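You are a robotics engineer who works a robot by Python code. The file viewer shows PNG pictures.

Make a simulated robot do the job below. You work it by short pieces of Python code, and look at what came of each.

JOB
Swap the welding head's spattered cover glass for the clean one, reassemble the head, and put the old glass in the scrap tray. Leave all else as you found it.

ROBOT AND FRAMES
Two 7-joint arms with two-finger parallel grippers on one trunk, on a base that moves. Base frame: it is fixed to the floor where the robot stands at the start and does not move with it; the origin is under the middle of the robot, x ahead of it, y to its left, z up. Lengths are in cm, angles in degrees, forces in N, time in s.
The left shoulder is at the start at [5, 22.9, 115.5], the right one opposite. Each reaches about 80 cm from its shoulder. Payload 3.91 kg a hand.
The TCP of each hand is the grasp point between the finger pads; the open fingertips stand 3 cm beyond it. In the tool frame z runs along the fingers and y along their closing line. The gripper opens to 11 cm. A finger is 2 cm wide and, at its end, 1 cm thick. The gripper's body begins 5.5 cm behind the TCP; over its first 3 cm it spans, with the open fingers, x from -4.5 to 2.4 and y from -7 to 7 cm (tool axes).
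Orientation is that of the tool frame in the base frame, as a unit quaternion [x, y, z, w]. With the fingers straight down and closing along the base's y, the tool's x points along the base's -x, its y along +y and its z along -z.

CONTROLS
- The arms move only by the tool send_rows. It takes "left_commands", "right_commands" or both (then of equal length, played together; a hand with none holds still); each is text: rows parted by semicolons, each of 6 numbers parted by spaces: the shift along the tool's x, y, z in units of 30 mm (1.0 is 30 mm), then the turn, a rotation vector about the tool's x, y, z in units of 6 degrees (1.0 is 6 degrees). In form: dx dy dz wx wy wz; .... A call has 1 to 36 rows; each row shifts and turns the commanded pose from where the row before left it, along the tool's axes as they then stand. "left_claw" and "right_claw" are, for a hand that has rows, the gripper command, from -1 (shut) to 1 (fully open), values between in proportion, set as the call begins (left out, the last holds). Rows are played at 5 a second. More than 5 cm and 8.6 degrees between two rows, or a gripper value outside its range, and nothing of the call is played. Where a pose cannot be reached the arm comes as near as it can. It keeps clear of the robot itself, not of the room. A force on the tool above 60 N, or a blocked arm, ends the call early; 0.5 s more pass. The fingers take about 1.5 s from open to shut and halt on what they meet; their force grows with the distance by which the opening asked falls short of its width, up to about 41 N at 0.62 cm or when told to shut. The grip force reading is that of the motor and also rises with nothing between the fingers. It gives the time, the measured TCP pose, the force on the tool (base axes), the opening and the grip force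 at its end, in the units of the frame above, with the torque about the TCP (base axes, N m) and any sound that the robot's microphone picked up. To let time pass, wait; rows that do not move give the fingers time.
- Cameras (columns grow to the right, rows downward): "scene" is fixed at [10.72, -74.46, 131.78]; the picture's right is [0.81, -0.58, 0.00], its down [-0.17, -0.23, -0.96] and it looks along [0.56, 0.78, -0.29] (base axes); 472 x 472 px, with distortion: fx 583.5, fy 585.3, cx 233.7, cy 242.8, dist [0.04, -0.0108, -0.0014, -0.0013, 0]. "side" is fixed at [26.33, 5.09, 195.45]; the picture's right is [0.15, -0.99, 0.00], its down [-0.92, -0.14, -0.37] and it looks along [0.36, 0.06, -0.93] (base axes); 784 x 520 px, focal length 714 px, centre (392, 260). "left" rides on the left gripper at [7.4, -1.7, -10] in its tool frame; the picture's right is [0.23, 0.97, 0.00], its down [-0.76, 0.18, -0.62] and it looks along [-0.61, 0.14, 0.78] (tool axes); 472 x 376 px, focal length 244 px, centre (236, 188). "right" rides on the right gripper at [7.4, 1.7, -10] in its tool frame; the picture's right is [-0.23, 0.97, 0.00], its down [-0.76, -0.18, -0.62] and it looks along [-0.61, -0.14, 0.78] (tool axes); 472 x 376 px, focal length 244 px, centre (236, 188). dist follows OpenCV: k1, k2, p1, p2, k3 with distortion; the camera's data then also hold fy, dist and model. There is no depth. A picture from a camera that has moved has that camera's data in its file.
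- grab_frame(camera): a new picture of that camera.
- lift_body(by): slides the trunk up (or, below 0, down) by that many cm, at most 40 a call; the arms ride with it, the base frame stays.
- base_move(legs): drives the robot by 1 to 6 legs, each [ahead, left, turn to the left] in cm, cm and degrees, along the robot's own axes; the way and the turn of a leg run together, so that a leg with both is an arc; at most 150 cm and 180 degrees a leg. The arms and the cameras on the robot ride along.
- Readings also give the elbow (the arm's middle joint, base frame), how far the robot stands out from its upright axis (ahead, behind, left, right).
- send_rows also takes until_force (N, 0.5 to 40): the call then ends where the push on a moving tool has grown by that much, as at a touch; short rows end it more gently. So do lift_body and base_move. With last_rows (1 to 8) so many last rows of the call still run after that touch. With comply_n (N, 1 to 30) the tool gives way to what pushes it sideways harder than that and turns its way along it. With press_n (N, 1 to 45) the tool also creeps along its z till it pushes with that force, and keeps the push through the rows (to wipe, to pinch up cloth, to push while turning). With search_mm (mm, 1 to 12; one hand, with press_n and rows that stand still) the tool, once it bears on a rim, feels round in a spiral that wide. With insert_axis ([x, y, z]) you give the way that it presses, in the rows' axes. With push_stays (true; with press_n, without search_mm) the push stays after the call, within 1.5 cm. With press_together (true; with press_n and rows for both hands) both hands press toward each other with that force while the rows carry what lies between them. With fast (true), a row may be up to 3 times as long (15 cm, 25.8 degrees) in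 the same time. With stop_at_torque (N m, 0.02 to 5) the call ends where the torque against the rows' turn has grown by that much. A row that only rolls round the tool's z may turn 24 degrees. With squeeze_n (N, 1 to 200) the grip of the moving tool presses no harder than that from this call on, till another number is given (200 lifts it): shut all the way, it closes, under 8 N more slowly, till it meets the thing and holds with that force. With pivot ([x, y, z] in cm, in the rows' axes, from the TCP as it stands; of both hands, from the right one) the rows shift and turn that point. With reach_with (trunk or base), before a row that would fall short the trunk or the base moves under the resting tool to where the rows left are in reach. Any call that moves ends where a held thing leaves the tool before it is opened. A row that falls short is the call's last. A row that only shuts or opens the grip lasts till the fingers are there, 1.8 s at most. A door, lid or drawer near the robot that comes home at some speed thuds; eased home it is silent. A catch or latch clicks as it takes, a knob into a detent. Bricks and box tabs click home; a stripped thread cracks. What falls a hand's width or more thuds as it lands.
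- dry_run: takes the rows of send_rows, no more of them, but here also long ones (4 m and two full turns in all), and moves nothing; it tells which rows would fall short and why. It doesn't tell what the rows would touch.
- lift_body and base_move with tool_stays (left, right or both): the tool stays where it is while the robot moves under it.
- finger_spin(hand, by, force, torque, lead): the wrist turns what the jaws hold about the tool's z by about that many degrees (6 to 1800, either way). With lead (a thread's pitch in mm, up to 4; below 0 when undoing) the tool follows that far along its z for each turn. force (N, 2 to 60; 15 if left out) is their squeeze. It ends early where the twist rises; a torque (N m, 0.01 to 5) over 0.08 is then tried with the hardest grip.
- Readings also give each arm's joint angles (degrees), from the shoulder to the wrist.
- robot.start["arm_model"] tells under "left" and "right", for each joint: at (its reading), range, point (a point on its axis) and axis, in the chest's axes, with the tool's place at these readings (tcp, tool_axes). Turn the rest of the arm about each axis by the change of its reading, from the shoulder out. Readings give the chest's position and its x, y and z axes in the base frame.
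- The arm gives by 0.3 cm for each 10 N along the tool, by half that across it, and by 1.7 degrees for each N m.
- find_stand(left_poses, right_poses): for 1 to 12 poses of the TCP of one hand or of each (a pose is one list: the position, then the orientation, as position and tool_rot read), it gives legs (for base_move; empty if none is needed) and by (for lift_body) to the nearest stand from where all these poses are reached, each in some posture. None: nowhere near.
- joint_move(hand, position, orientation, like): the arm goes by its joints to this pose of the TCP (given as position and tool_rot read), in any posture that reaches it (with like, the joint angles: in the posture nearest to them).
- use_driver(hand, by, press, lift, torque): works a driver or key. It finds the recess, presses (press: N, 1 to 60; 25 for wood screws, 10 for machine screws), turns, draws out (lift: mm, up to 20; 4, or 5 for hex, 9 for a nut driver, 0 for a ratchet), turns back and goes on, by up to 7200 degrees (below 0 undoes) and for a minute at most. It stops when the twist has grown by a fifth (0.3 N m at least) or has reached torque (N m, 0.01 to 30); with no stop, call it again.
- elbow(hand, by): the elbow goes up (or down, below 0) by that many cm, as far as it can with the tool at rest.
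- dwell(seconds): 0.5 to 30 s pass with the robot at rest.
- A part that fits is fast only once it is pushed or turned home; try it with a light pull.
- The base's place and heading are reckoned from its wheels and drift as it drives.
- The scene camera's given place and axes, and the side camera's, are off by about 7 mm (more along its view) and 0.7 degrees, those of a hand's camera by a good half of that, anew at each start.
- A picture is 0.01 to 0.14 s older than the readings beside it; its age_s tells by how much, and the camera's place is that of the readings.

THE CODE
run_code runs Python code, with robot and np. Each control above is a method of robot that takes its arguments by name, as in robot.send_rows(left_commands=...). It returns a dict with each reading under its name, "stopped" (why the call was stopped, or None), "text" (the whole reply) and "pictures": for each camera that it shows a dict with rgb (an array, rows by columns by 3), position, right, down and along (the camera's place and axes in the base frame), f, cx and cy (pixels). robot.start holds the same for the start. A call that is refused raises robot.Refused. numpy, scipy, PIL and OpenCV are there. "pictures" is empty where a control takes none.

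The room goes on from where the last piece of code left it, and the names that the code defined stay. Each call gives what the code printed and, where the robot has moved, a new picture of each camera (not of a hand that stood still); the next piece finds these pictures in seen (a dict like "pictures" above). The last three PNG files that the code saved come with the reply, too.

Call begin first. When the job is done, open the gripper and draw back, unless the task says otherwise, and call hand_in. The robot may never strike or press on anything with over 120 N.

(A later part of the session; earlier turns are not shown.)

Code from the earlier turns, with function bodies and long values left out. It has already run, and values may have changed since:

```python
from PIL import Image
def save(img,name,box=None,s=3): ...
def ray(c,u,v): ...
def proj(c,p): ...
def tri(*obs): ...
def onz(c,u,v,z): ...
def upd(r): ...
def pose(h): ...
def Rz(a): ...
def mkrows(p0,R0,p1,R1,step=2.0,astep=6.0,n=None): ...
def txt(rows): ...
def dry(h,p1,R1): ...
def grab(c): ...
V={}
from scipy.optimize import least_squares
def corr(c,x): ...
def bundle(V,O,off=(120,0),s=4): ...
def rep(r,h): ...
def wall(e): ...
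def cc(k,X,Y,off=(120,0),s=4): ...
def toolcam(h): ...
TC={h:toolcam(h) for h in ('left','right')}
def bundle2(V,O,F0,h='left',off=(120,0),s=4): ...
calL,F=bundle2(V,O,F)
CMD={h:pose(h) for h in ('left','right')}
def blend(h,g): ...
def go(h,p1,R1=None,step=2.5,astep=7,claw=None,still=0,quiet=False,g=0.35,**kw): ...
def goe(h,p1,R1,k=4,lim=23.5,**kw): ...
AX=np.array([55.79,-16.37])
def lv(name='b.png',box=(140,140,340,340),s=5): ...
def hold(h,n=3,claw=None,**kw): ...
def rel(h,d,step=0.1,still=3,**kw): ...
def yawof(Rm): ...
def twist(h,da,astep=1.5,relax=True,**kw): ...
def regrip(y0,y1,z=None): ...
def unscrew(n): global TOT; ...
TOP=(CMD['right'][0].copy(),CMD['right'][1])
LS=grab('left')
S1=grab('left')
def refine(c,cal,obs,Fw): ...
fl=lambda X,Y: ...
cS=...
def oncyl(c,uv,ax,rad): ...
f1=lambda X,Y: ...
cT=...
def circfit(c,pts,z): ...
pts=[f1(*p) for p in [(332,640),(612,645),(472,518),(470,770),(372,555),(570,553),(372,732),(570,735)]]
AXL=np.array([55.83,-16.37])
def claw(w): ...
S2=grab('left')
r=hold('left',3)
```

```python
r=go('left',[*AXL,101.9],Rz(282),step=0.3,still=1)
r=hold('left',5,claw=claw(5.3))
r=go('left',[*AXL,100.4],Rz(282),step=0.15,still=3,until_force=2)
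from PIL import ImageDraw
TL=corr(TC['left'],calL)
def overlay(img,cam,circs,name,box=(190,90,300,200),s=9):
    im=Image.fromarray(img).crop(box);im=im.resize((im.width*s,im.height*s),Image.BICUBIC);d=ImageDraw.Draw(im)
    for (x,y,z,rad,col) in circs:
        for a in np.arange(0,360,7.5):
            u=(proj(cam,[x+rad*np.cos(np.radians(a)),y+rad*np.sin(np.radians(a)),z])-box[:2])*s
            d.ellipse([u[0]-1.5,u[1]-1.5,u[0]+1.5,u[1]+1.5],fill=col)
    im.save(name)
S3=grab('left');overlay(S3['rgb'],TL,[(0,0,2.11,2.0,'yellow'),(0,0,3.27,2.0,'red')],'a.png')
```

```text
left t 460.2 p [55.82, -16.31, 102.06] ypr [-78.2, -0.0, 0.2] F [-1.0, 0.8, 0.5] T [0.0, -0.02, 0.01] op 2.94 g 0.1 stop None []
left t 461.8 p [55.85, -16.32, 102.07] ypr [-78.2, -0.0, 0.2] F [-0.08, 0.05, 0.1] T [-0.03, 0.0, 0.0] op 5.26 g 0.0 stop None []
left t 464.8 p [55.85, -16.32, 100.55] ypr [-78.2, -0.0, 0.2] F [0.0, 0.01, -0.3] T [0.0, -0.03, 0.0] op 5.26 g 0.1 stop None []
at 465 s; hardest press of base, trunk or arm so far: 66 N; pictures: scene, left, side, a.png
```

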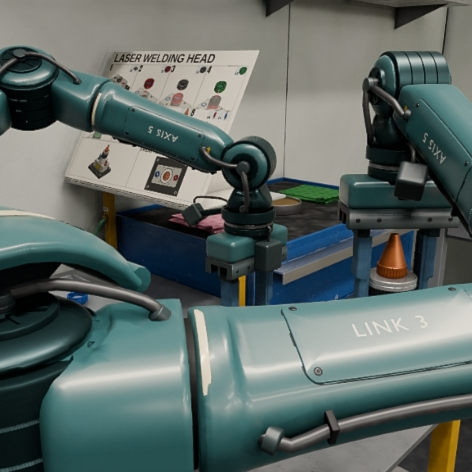

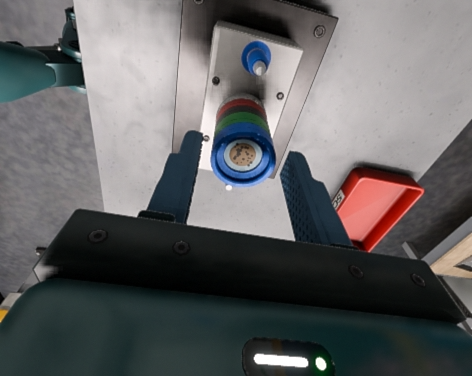

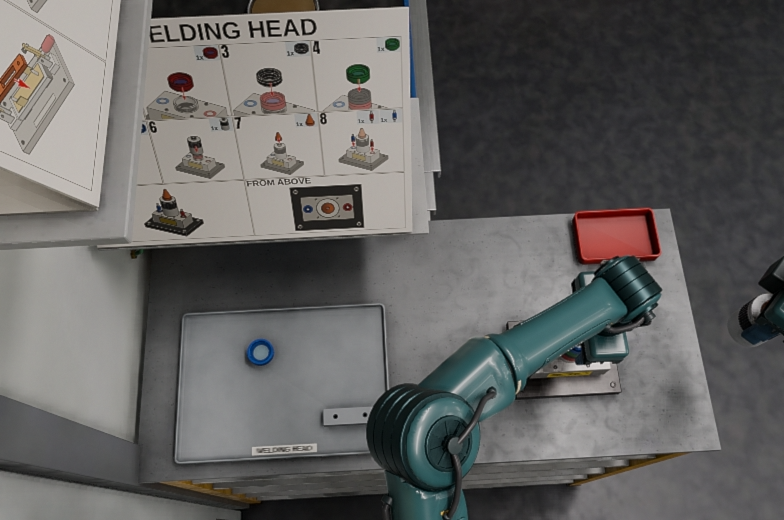

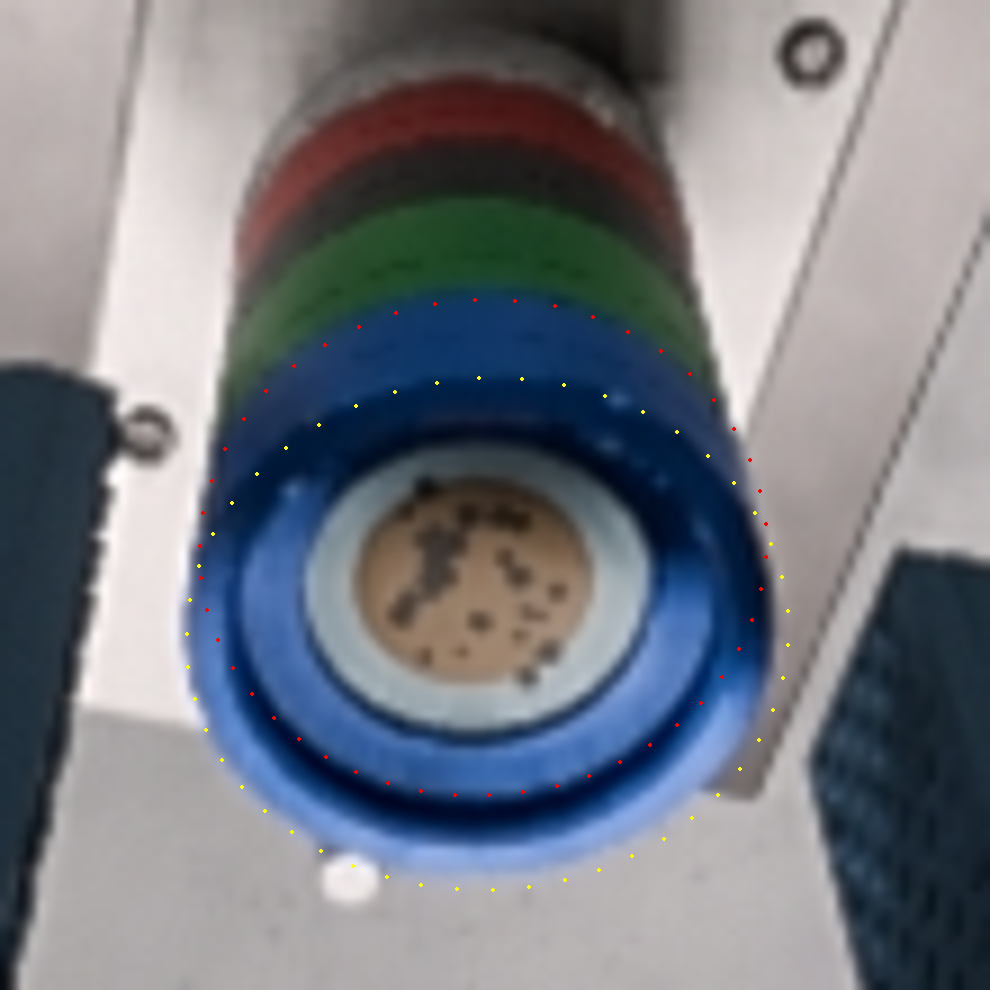

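```python
def relt(h,d,**kw):
    p,Rm=CMD[h];return rel(h,Rm.apply(d),**kw)
r=relt('left',[0,-0.05,0.08])
r=hold('left',4,claw=claw(4.4))
r=hold('left',8,claw=-1,squeeze_n=10)
r=hold('left',3)
OLD0=(CMD['left'][0].copy(),CMD['left'][1],pose('left'),grab('left'))
overlay(OLD0[3]['rgb'],TL,[(0,0,2.15,1.97,'yellow'),(0,0,3.3,1.97,'red')],'a.png')
r=rel('left',[0,0,0.25],0.05,until_force=5)
```

```text
left t 465.7 p [55.66, -16.37, 100.36] ypr [-78.2, -0.0, 0.2] F [-0.13, 0.15, -0.07] T [-0.02, 0.03, -0.04] op 5.26 g 0.1 stop None []
left t 466.9 p [55.71, -16.32, 100.31] ypr [-78.1, -0.3, -0.2] F [0.06, -0.1, -0.15] T [-0.02, 0.03, 0.03] op 4.38 g 0.0 stop None []
left t 469.1 p [55.74, -16.32, 100.32] ypr [-78.1, -0.3, -0.2] F [-0.12, 0.31, 0.23] T [-0.05, -0.02, -0.03] op 3.94 g 11.5 stop None []
left t 469.8 p [55.74, -16.32, 100.32] ypr [-78.1, -0.3, -0.2] F [-0.09, 0.2, 0.22] T [0.01, -0.06, -0.01] op 3.94 g 11.6 stop None []
left t 471.6 p [55.85, -16.46, 100.61] ypr [-78.1, -0.3, -0.2] F [0.05, 0.08, -0.46] T [0.01, 0.02, 0.0] op 3.94 g 10.9 stop None []
at 472 s; hardest press of base, trunk or arm so far: 66 N; pictures: scene, left, side, a.png
```

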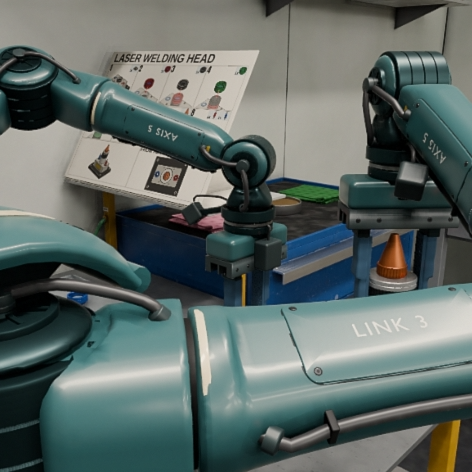

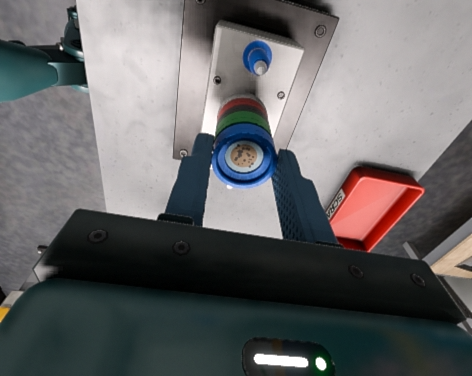

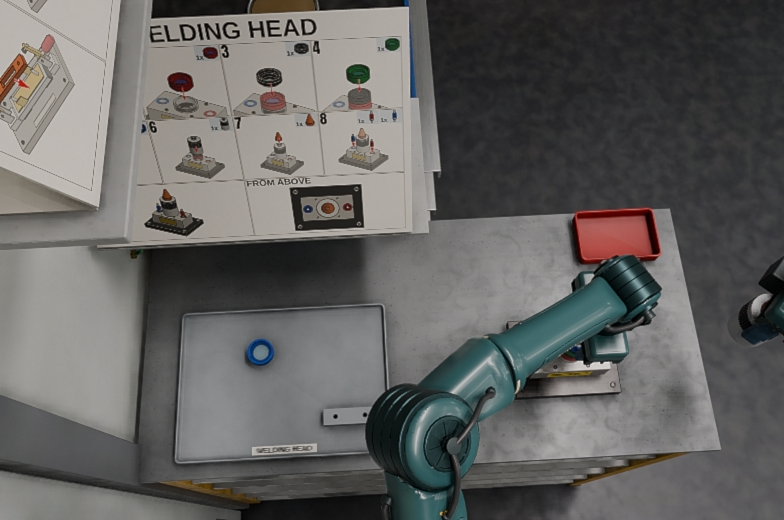

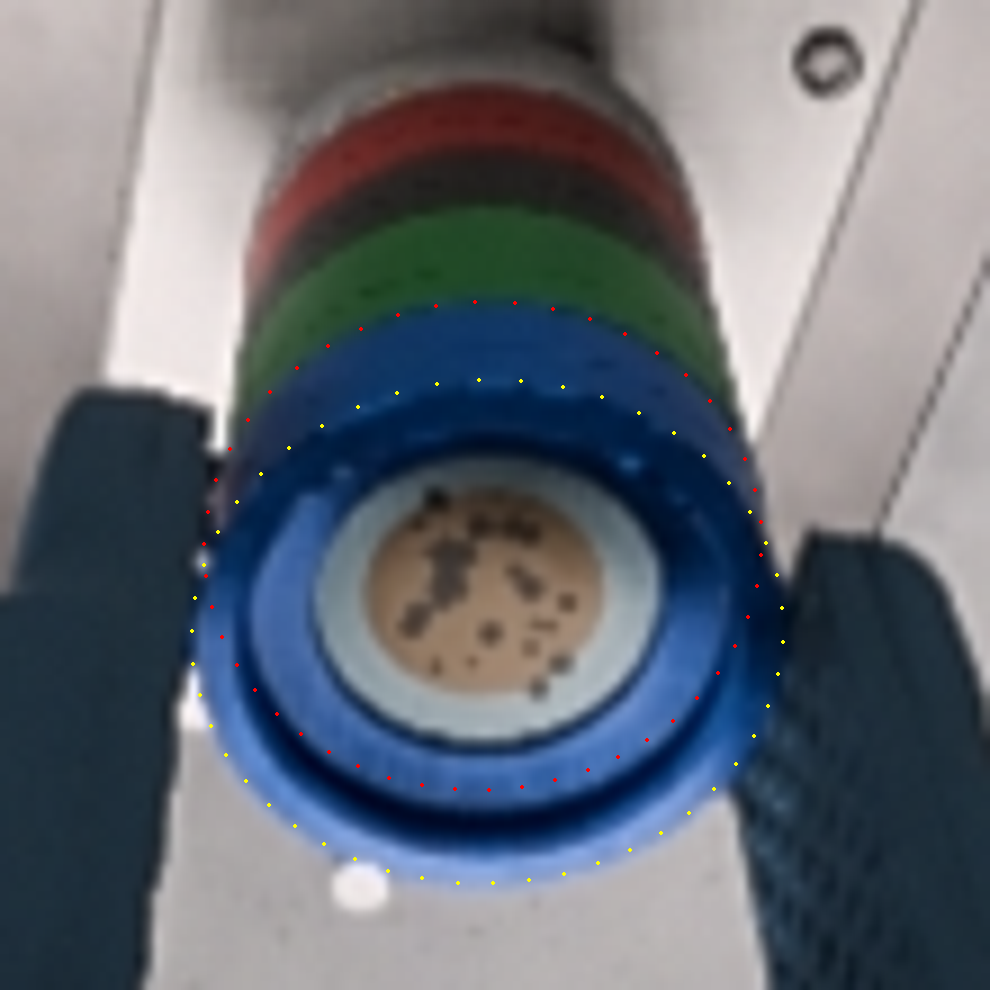

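```python
OLDUP=[]
for dz in (0.5,0.5,1.0,2.0):
    r=rel('left',[0,0,dz],0.1 if dz<1 else 0.25,until_force=3)
    OLDUP.append((CMD['left'][0].copy(),pose('left'),grab('left')))
    if r['stopped']:break
save(OLDUP[1][2]['rgb'],'a.png',(170,50,320,200),6)
save(OLDUP[-1][2]['rgb'],'b.png',(170,50,320,200),6)
c=grab('right');save(c['rgb'][::-1,::-1].copy(),'c.png',(30,130,190,290),6)
```

```text
left t 473.4 p [55.75, -16.32, 101.12] ypr [-78.1, -0.3, -0.2] F [0.21, -0.01, -0.45] T [0.0, -0.01, 0.0] op 3.94 g 11.4 stop None []
left t 475.2 p [55.71, -16.31, 101.66] ypr [-78.1, -0.3, -0.2] F [-0.14, -0.15, -0.47] T [0.03, 0.01, -0.03] op 3.94 g 11.0 stop None []
left t 476.8 p [55.89, -16.3, 102.63] ypr [-78.1, -0.3, -0.2] F [-0.09, -0.11, -0.33] T [0.01, -0.02, 0.01] op 3.94 g 11.2 stop None []
left t 479.2 p [55.8, -16.21, 104.67] ypr [-78.1, -0.3, -0.2] F [-0.25, -0.26, -0.52] T [-0.01, 0.0, 0.04] op 3.94 g 11.6 stop None []
at 479 s; hardest press of base, trunk or arm so far: 66 N; pictures: scene, left, side, a.png, b.png, c.png
```

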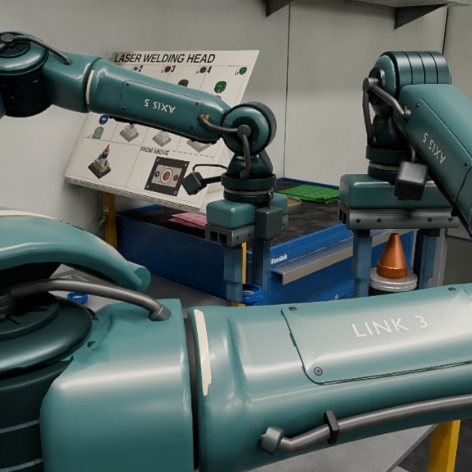

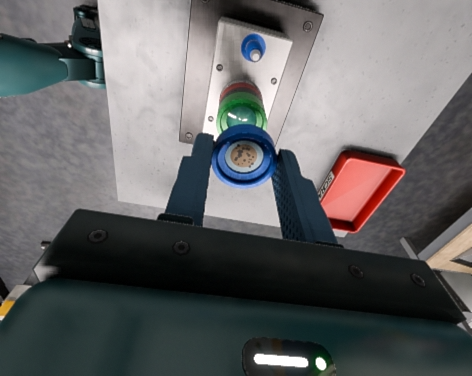

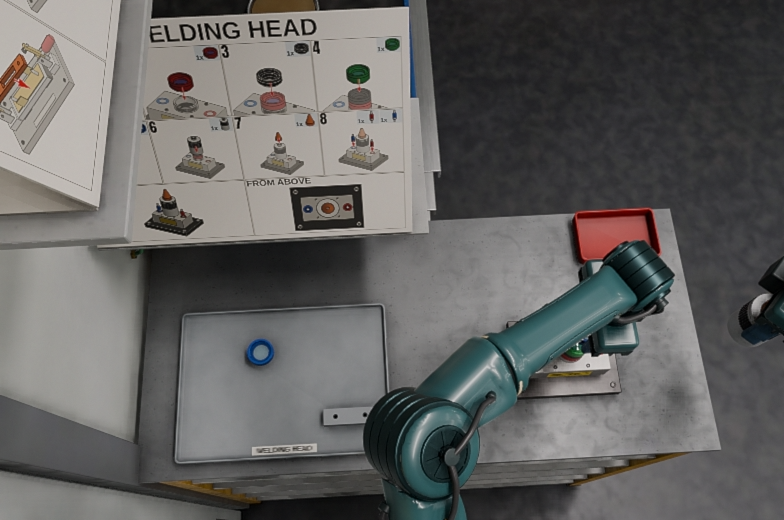

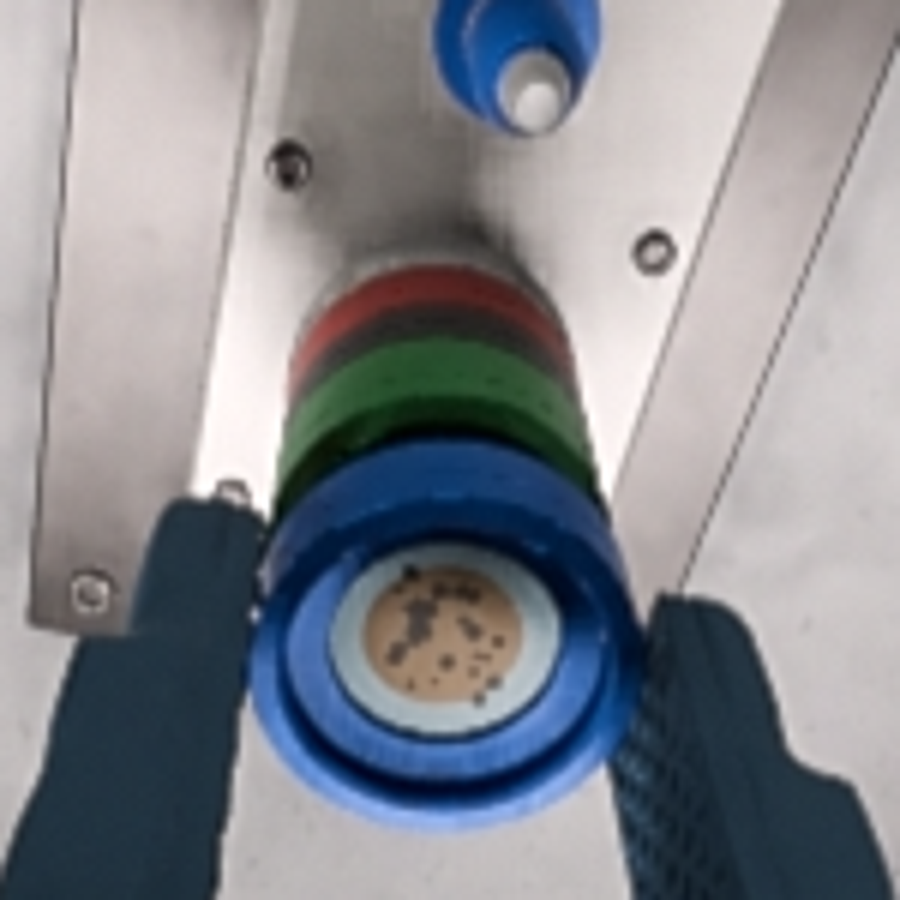

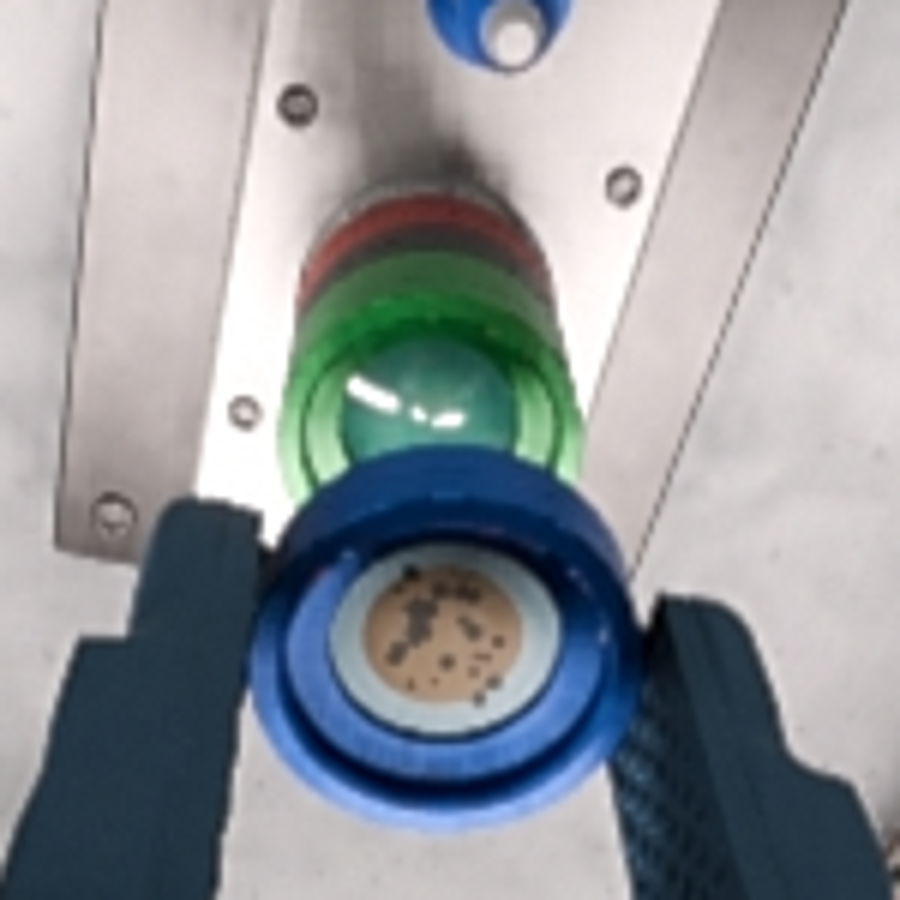

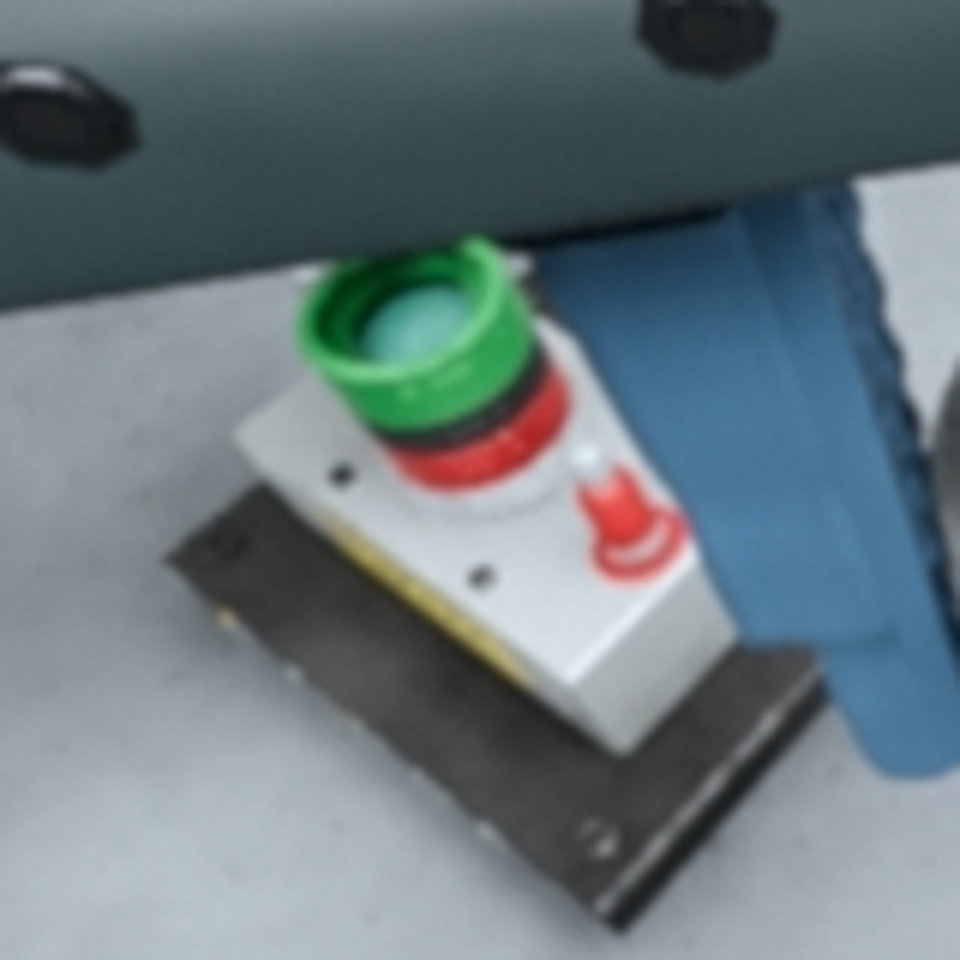

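```python
r=go('left',[50,-1,104.6],Rz(282),step=1.5)
r=go('left',[50,-1,91],Rz(282),step=1.5,still=2)
print(r['left_elbow'],wall(r['left_elbow']))
r=go('left',[50,-1,89.0],Rz(282),step=0.07,until_force=2)
r=hold('left',3)
ZOLD=r['left_position'][2]
c=grab('left');overlay(c['rgb'],TL,[(0,0,2.15,1.97,'yellow'),(0,0,3.3,1.97,'red')],'a.png')
```

```text
left t 481.8 p [50.09, -0.9, 104.49] ypr [-78.2, 0.1, -0.4] F [0.4, -0.2, -0.5] T [-0.02, -0.02, 0.01] op 3.94 g 11.3 stop None []
left t 484.3 p [50.04, -0.96, 91.09] ypr [-78.2, 0.1, -0.4] F [-0.13, -0.03, -0.8] T [0.05, 0.0, -0.02] op 3.94 g 11.3 stop None []
[29.98, 16.76, 123.75] 10.155440000000002
left t 489.2 p [49.99, -0.97, 89.65] ypr [-78.2, 0.1, -0.4] F [0.1, -0.2, 1.5] T [-0.01, -0.01, 0.01] op 3.94 g 11.6 stop stopped in row 22 (left hand): the force on the tool changed by as much as was asked; the commanded pose now lies on the row's line, as far along as the tool got ["stopped in row 22 (left hand): the force on the tool changed by as much as was asked; the commanded pose now lies on the row's line, as far along as the tool got"]
left t 489.8 p [49.99, -0.97, 89.65] ypr [-78.2, 0.1, -0.4] F [-0.29, -0.26, 0.08] T [0.04, 0.0, 0.03] op 3.94 g 11.6 stop None []
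at 490 s; hardest press of base, trunk or arm so far: 66 N; pictures: scene, left, side, a.png
```

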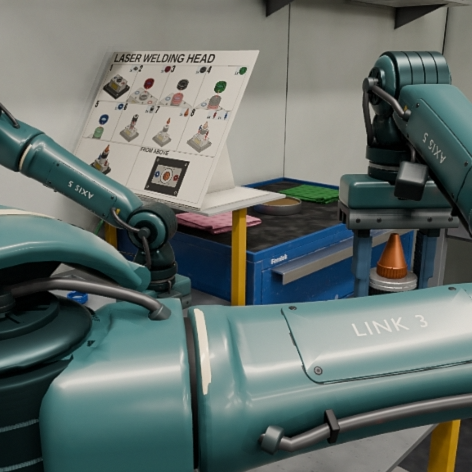

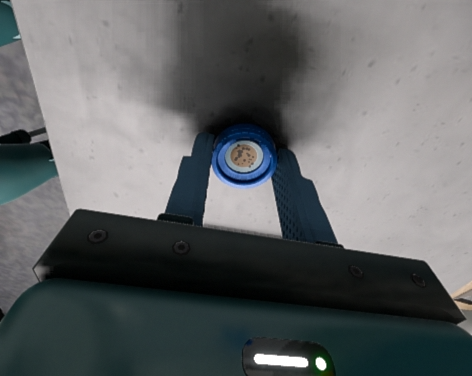

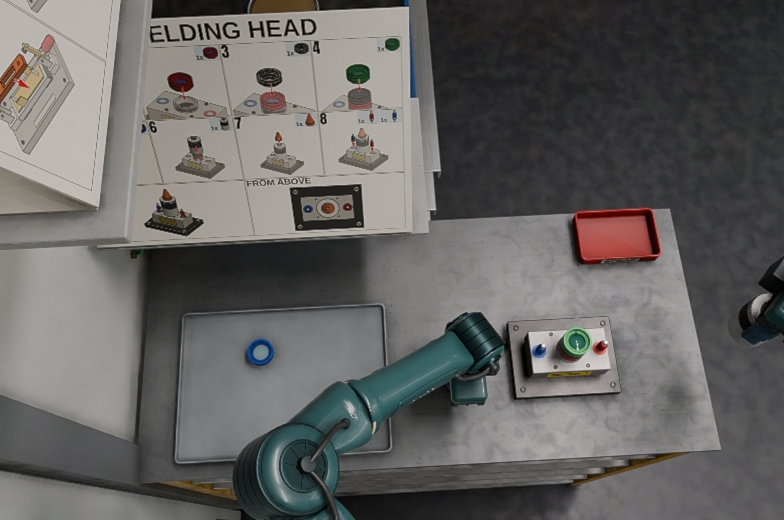

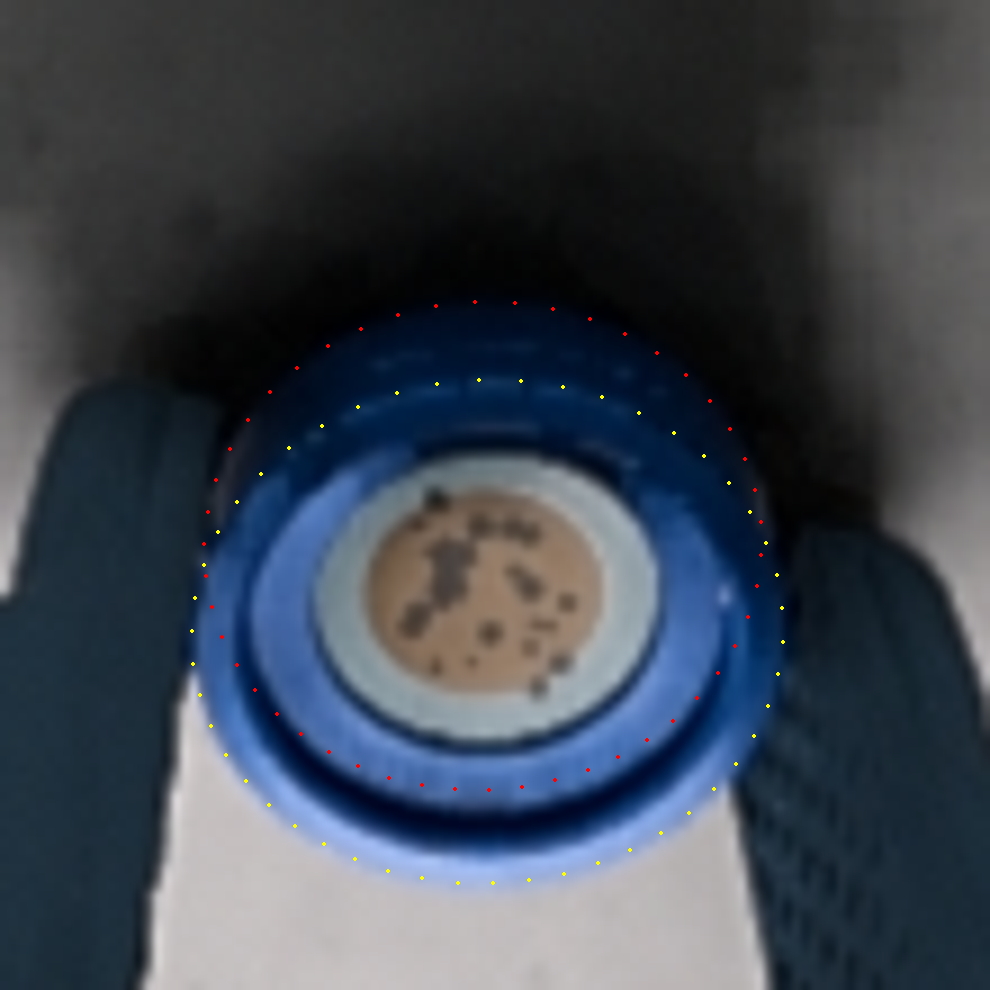

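```python
r=hold('left',5,claw=claw(6),squeeze_n=200)
r=go('left',[50,-1,97],Rz(282),step=1.2,still=2)
OLDV=grab('left')
cg=corr(V['g1'],calL)
fg=lambda X,Y:np.array([160+X/6,20+Y/6])
pts=[fg(*p) for p in [(425,680),(686,678),(555,804),(555,563),(462,767),(648,767)]]
for z in (87.5,87.8):print(circfit(cg,pts,z))
r=goe('left',[49,14,97],Rz(282),4)
r=goe('left',[48.5,24,97],Rz(282),5)
```

```text
left t 491.4 p [50.0, -0.98, 89.64] ypr [-78.2, 0.1, -0.4] F [-0.27, -0.01, -0.05] T [-0.02, -0.03, 0.0] op 5.96 g 0.0 stop None []
left t 493.3 p [49.86, -0.96, 97.02] ypr [-77.7, -0.3, -0.2] F [0.18, -0.16, 0.21] T [0.01, -0.01, 0.01] op 5.96 g 0.1 stop None []
(array([49.94, 29.92,  2.03]), np.float64(0.04))
(array([49.82, 29.84,  2.  ]), np.float64(0.04))
left t 496.5 p [49.13, 14.1, 97.1] ypr [-77.7, -0.0, 0.3] F [0.0, 0.3, 0.0] T [0.03, 0.0, 0.02] op 5.96 g 0.0 stop None []
 elbow [21.42, 23.62, 122.85] wall 18.6 [115.3, 52.7, -124.8, 94.0, -75.6, 75.0, 125.1]
left t 500.0 p [48.46, 23.94, 96.95] ypr [-77.7, 0.2, -0.3] F [-0.4, 0.3, 0.7] T [0.0, 0.02, 0.02] op 5.96 g 0.0 stop None []
 elbow [18.87, 24.84, 121.46] wall 20.4 [113.3, 58.2, -124.3, 81.2, -75.7, 78.5, 108.2]
at 500 s; hardest press of base, trunk or arm so far: 66 N; pictures: scene, left, side
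```

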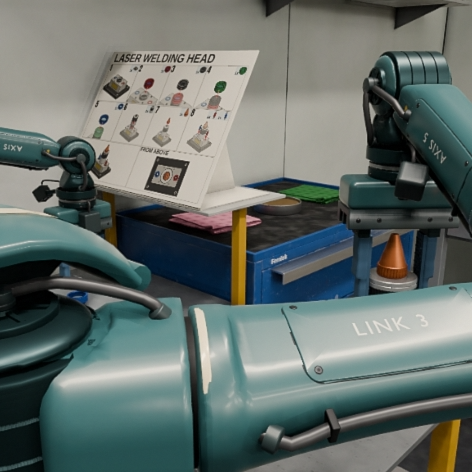

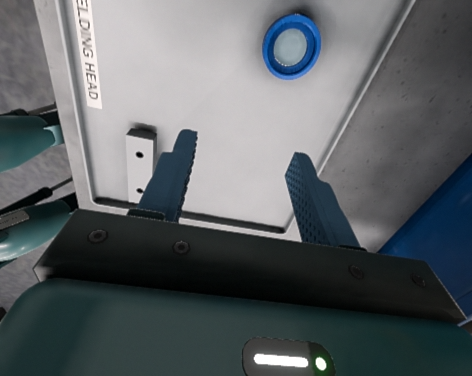

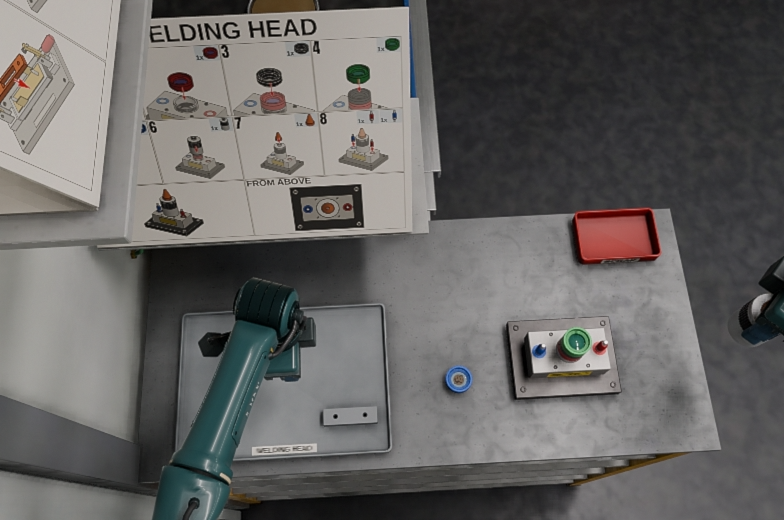

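```python
r=goe('left',[48.5,25,92.6],Rz(282),2,step=1,until_force=4)
r=goe('left',[49.8,29.8,92.6],Rz(282),3,step=0.7,until_force=4)
r=hold('left',3)
c=grab('left');N1=c
zt=r['left_position'][2]-87.75
overlay(c['rgb'],TL,[(0,0,zt,1.97,'yellow'),(0,0,zt+1.15,1.97,'red')],'a.png',box=(190,70,300,180))
```

```text
left t 502.6 p [48.67, 24.87, 92.61] ypr [-78.1, 0.1, -0.1] F [0.5, -0.1, 0.2] T [-0.02, 0.03, 0.0] op 5.96 g 0.1 stop None []
 elbow [19.86, 25.03, 119.9] wall 20.3 [107.7, 57.9, -124.6, 78.7, -76.6, 73.1, 105.9]
left t 505.8 p [49.84, 29.69, 92.66] ypr [-78.1, 0.1, -0.1] F [-0.7, -0.7, -0.7] T [0.0, 0.0, 0.02] op 5.96 g 0.1 stop None []
 elbow [21.28, 24.3, 118.96] wall 19.3 [103.9, 55.2, -122.6, 64.9, -73.4, 74.6, 95.1]
left t 506.4 p [49.83, 29.68, 92.66] ypr [-78.1, 0.1, -0.1] F [0.18, -0.18, 0.06] T [0.01, 0.0, -0.02] op 5.96 g 0.1 stop None []
at 506 s; hardest press of base, trunk or arm so far: 66 N; pictures: scene, left, side, a.png
```

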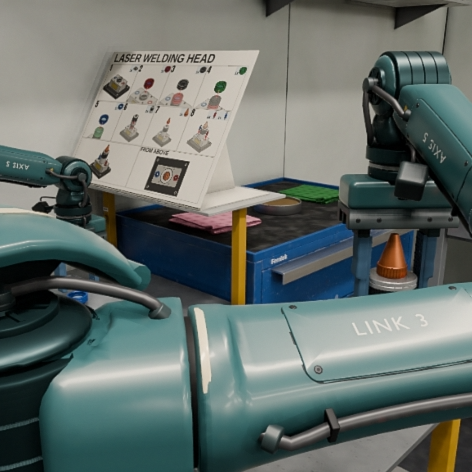

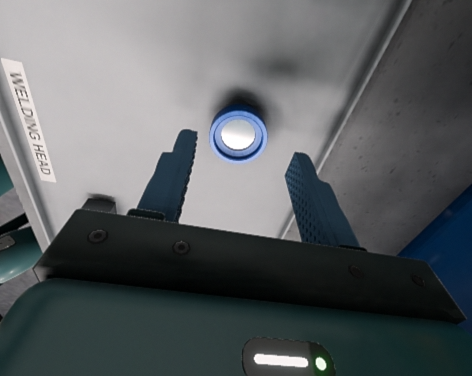

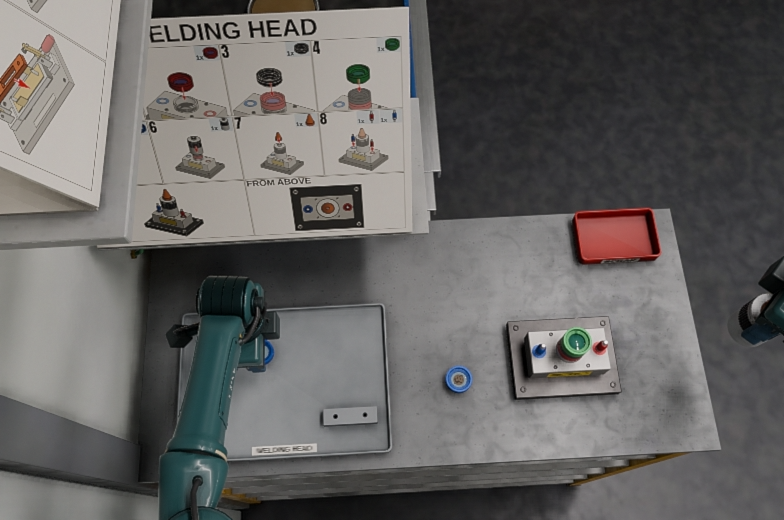

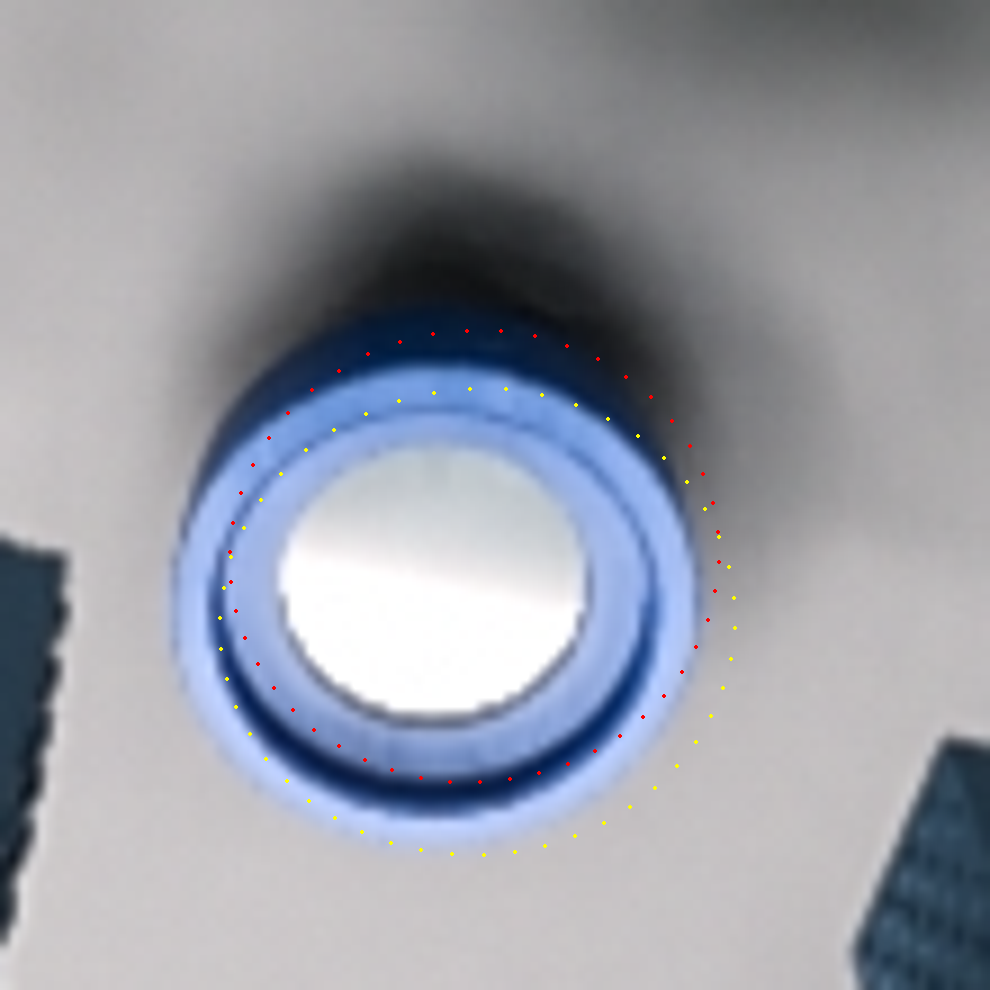

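```python
fo=lambda X,Y,b=(190,70),s=9:np.array([b[0]+X/s,b[1]+Y/s])
pts=[fo(*p) for p in [(168,608),(700,600),(438,364),(432,850),(243,435),(622,432),(245,780),(622,778)]]
for z in (4.6,4.9):print(z,circfit(TL,pts,z))
x,y,_=circfit(TL,pts,4.75)[0]
r=relt('left',[x,y,1.6],step=0.3,until_force=2)
r=rel('left',[0,0,-2.3],0.08,until_force=2)
r=hold('left',3)
ZTR=r['left_position'][2]
r=rel('left',[0,0,0.65],0.15)
c=grab('left');N2=c
overlay(c['rgb'],TL,[(0,0,2.15,1.97,'yellow'),(0,0,3.3,1.97,'red')],'a.png')
```

```text
4.6 (array([ 0.2 , -0.39,  1.99]), np.float64(0.01))
4.9 (array([ 0.05, -0.35,  2.03]), np.float64(0.02))
left t 508.4 p [49.37, 29.94, 91.06] ypr [-78.1, 0.1, -0.1] F [0.04, 0.03, 0.21] T [0.01, 0.01, -0.03] op 5.96 g 0.1 stop None []
left t 513.7 p [49.5, 30.0, 89.41] ypr [-78.1, 0.1, -0.1] F [0.8, 0.5, 0.4] T [0.01, 0.0, -0.01] op 5.96 g 0.0 stop stopped in row 24 (left hand): the force on the tool changed by as much as was asked; the commanded pose now lies on the row's line, as far along as the tool got ["stopped in row 24 (left hand): the force on the tool changed by as much as was asked; the commanded pose now lies on the row's line, as far along as the tool got"]
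left t 514.3 p [49.5, 30.0, 89.41] ypr [-78.1, 0.1, -0.1] F [-0.02, -0.23, 0.37] T [0.03, -0.01, -0.01] op 5.96 g 0.1 stop None []
left t 516.0 p [49.49, 29.93, 89.96] ypr [-78.1, 0.1, -0.1] F [-0.37, -0.27, -0.12] T [0.02, 0.03, 0.0] op 5.96 g 0.0 stop None []
at 516 s; hardest press of base, trunk or arm so far: 66 N; pictures: scene, left, side, a.png
```

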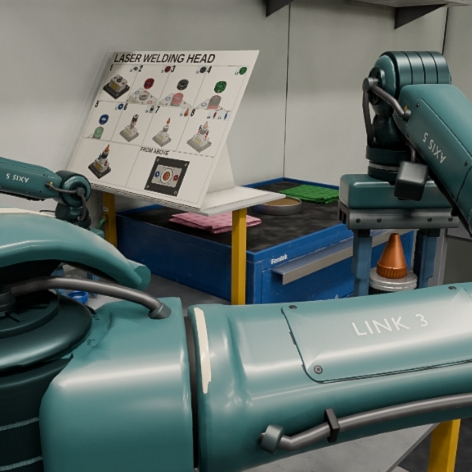

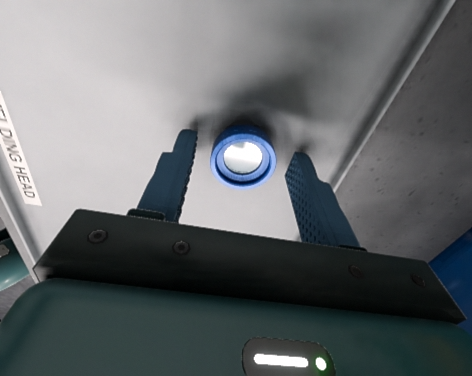

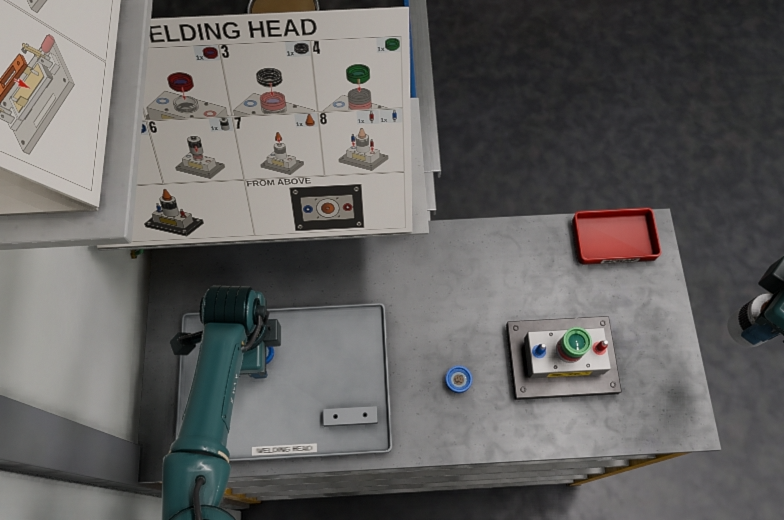

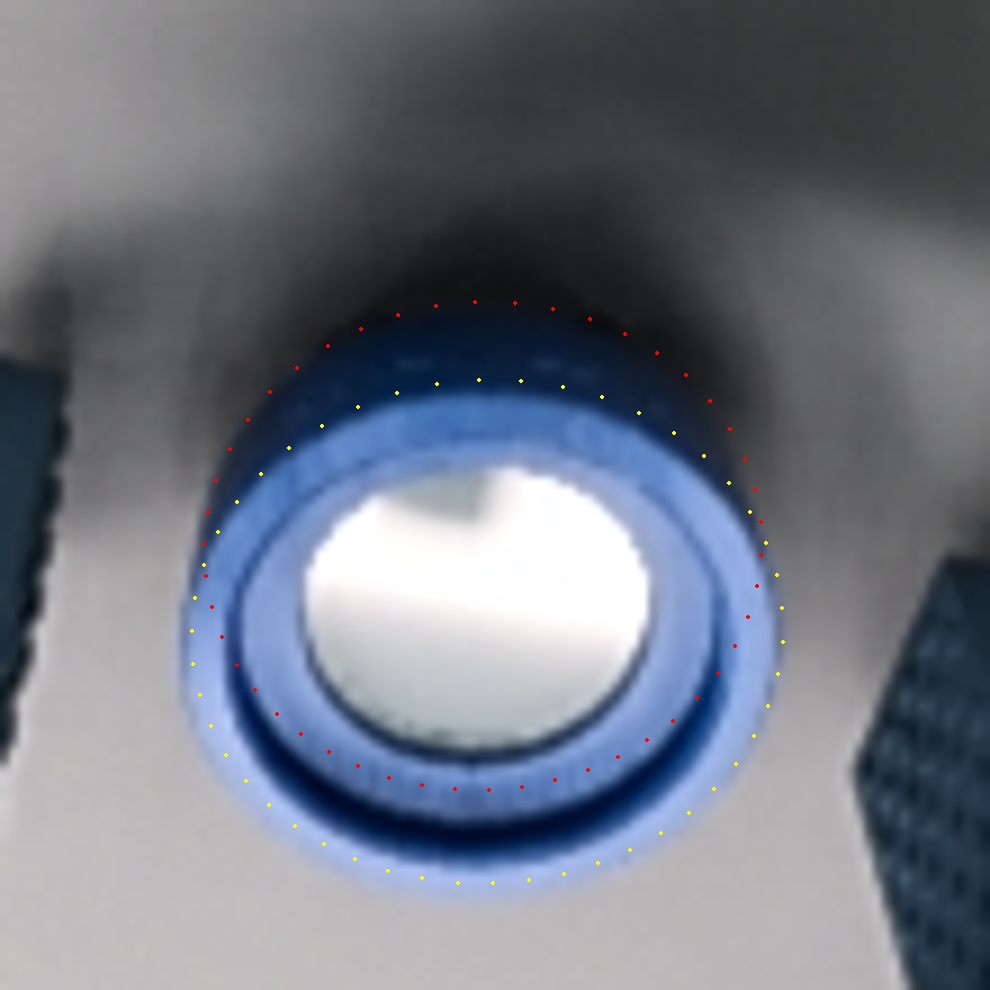

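```python
r=relt('left',[-0.04,-0.06,-0.04])
r=hold('left',4,claw=claw(4.5))
r=hold('left',8,claw=-1,squeeze_n=12)
r=rel('left',[0,0,2.6],0.3,until_force=3)
c=grab('left');NEW0=c
overlay(c['rgb'],TL,[(0,0,2.15,1.97,'yellow'),(0,0,3.3,1.97,'red')],'a.png')
```

```text
left t 516.9 p [49.37, 29.71, 90.03] ypr [-78.1, 0.1, -0.1] F [0.01, -0.13, 0.05] T [-0.01, -0.01, -0.02] op 5.96 g 0.1 stop None []
left t 518.1 p [49.39, 29.7, 90.02] ypr [-78.1, 0.1, -0.1] F [-0.06, -0.14, -0.08] T [0.01, -0.04, 0.03] op 4.48 g 0.1 stop None []
left t 520.5 p [49.45, 29.88, 90.12] ypr [-78.1, 0.1, -0.1] F [-0.24, 0.06, 0.05] T [0.05, 0.0, -0.05] op 3.96 g 11.9 stop None []
left t 523.1 p [49.36, 29.91, 92.6] ypr [-78.0, 0.1, -0.1] F [0.31, 0.19, 0.14] T [0.02, -0.01, 0.02] op 3.96 g 11.5 stop None []
at 523 s; hardest press of base, trunk or arm so far: 66 N; pictures: scene, left, side, a.png
```

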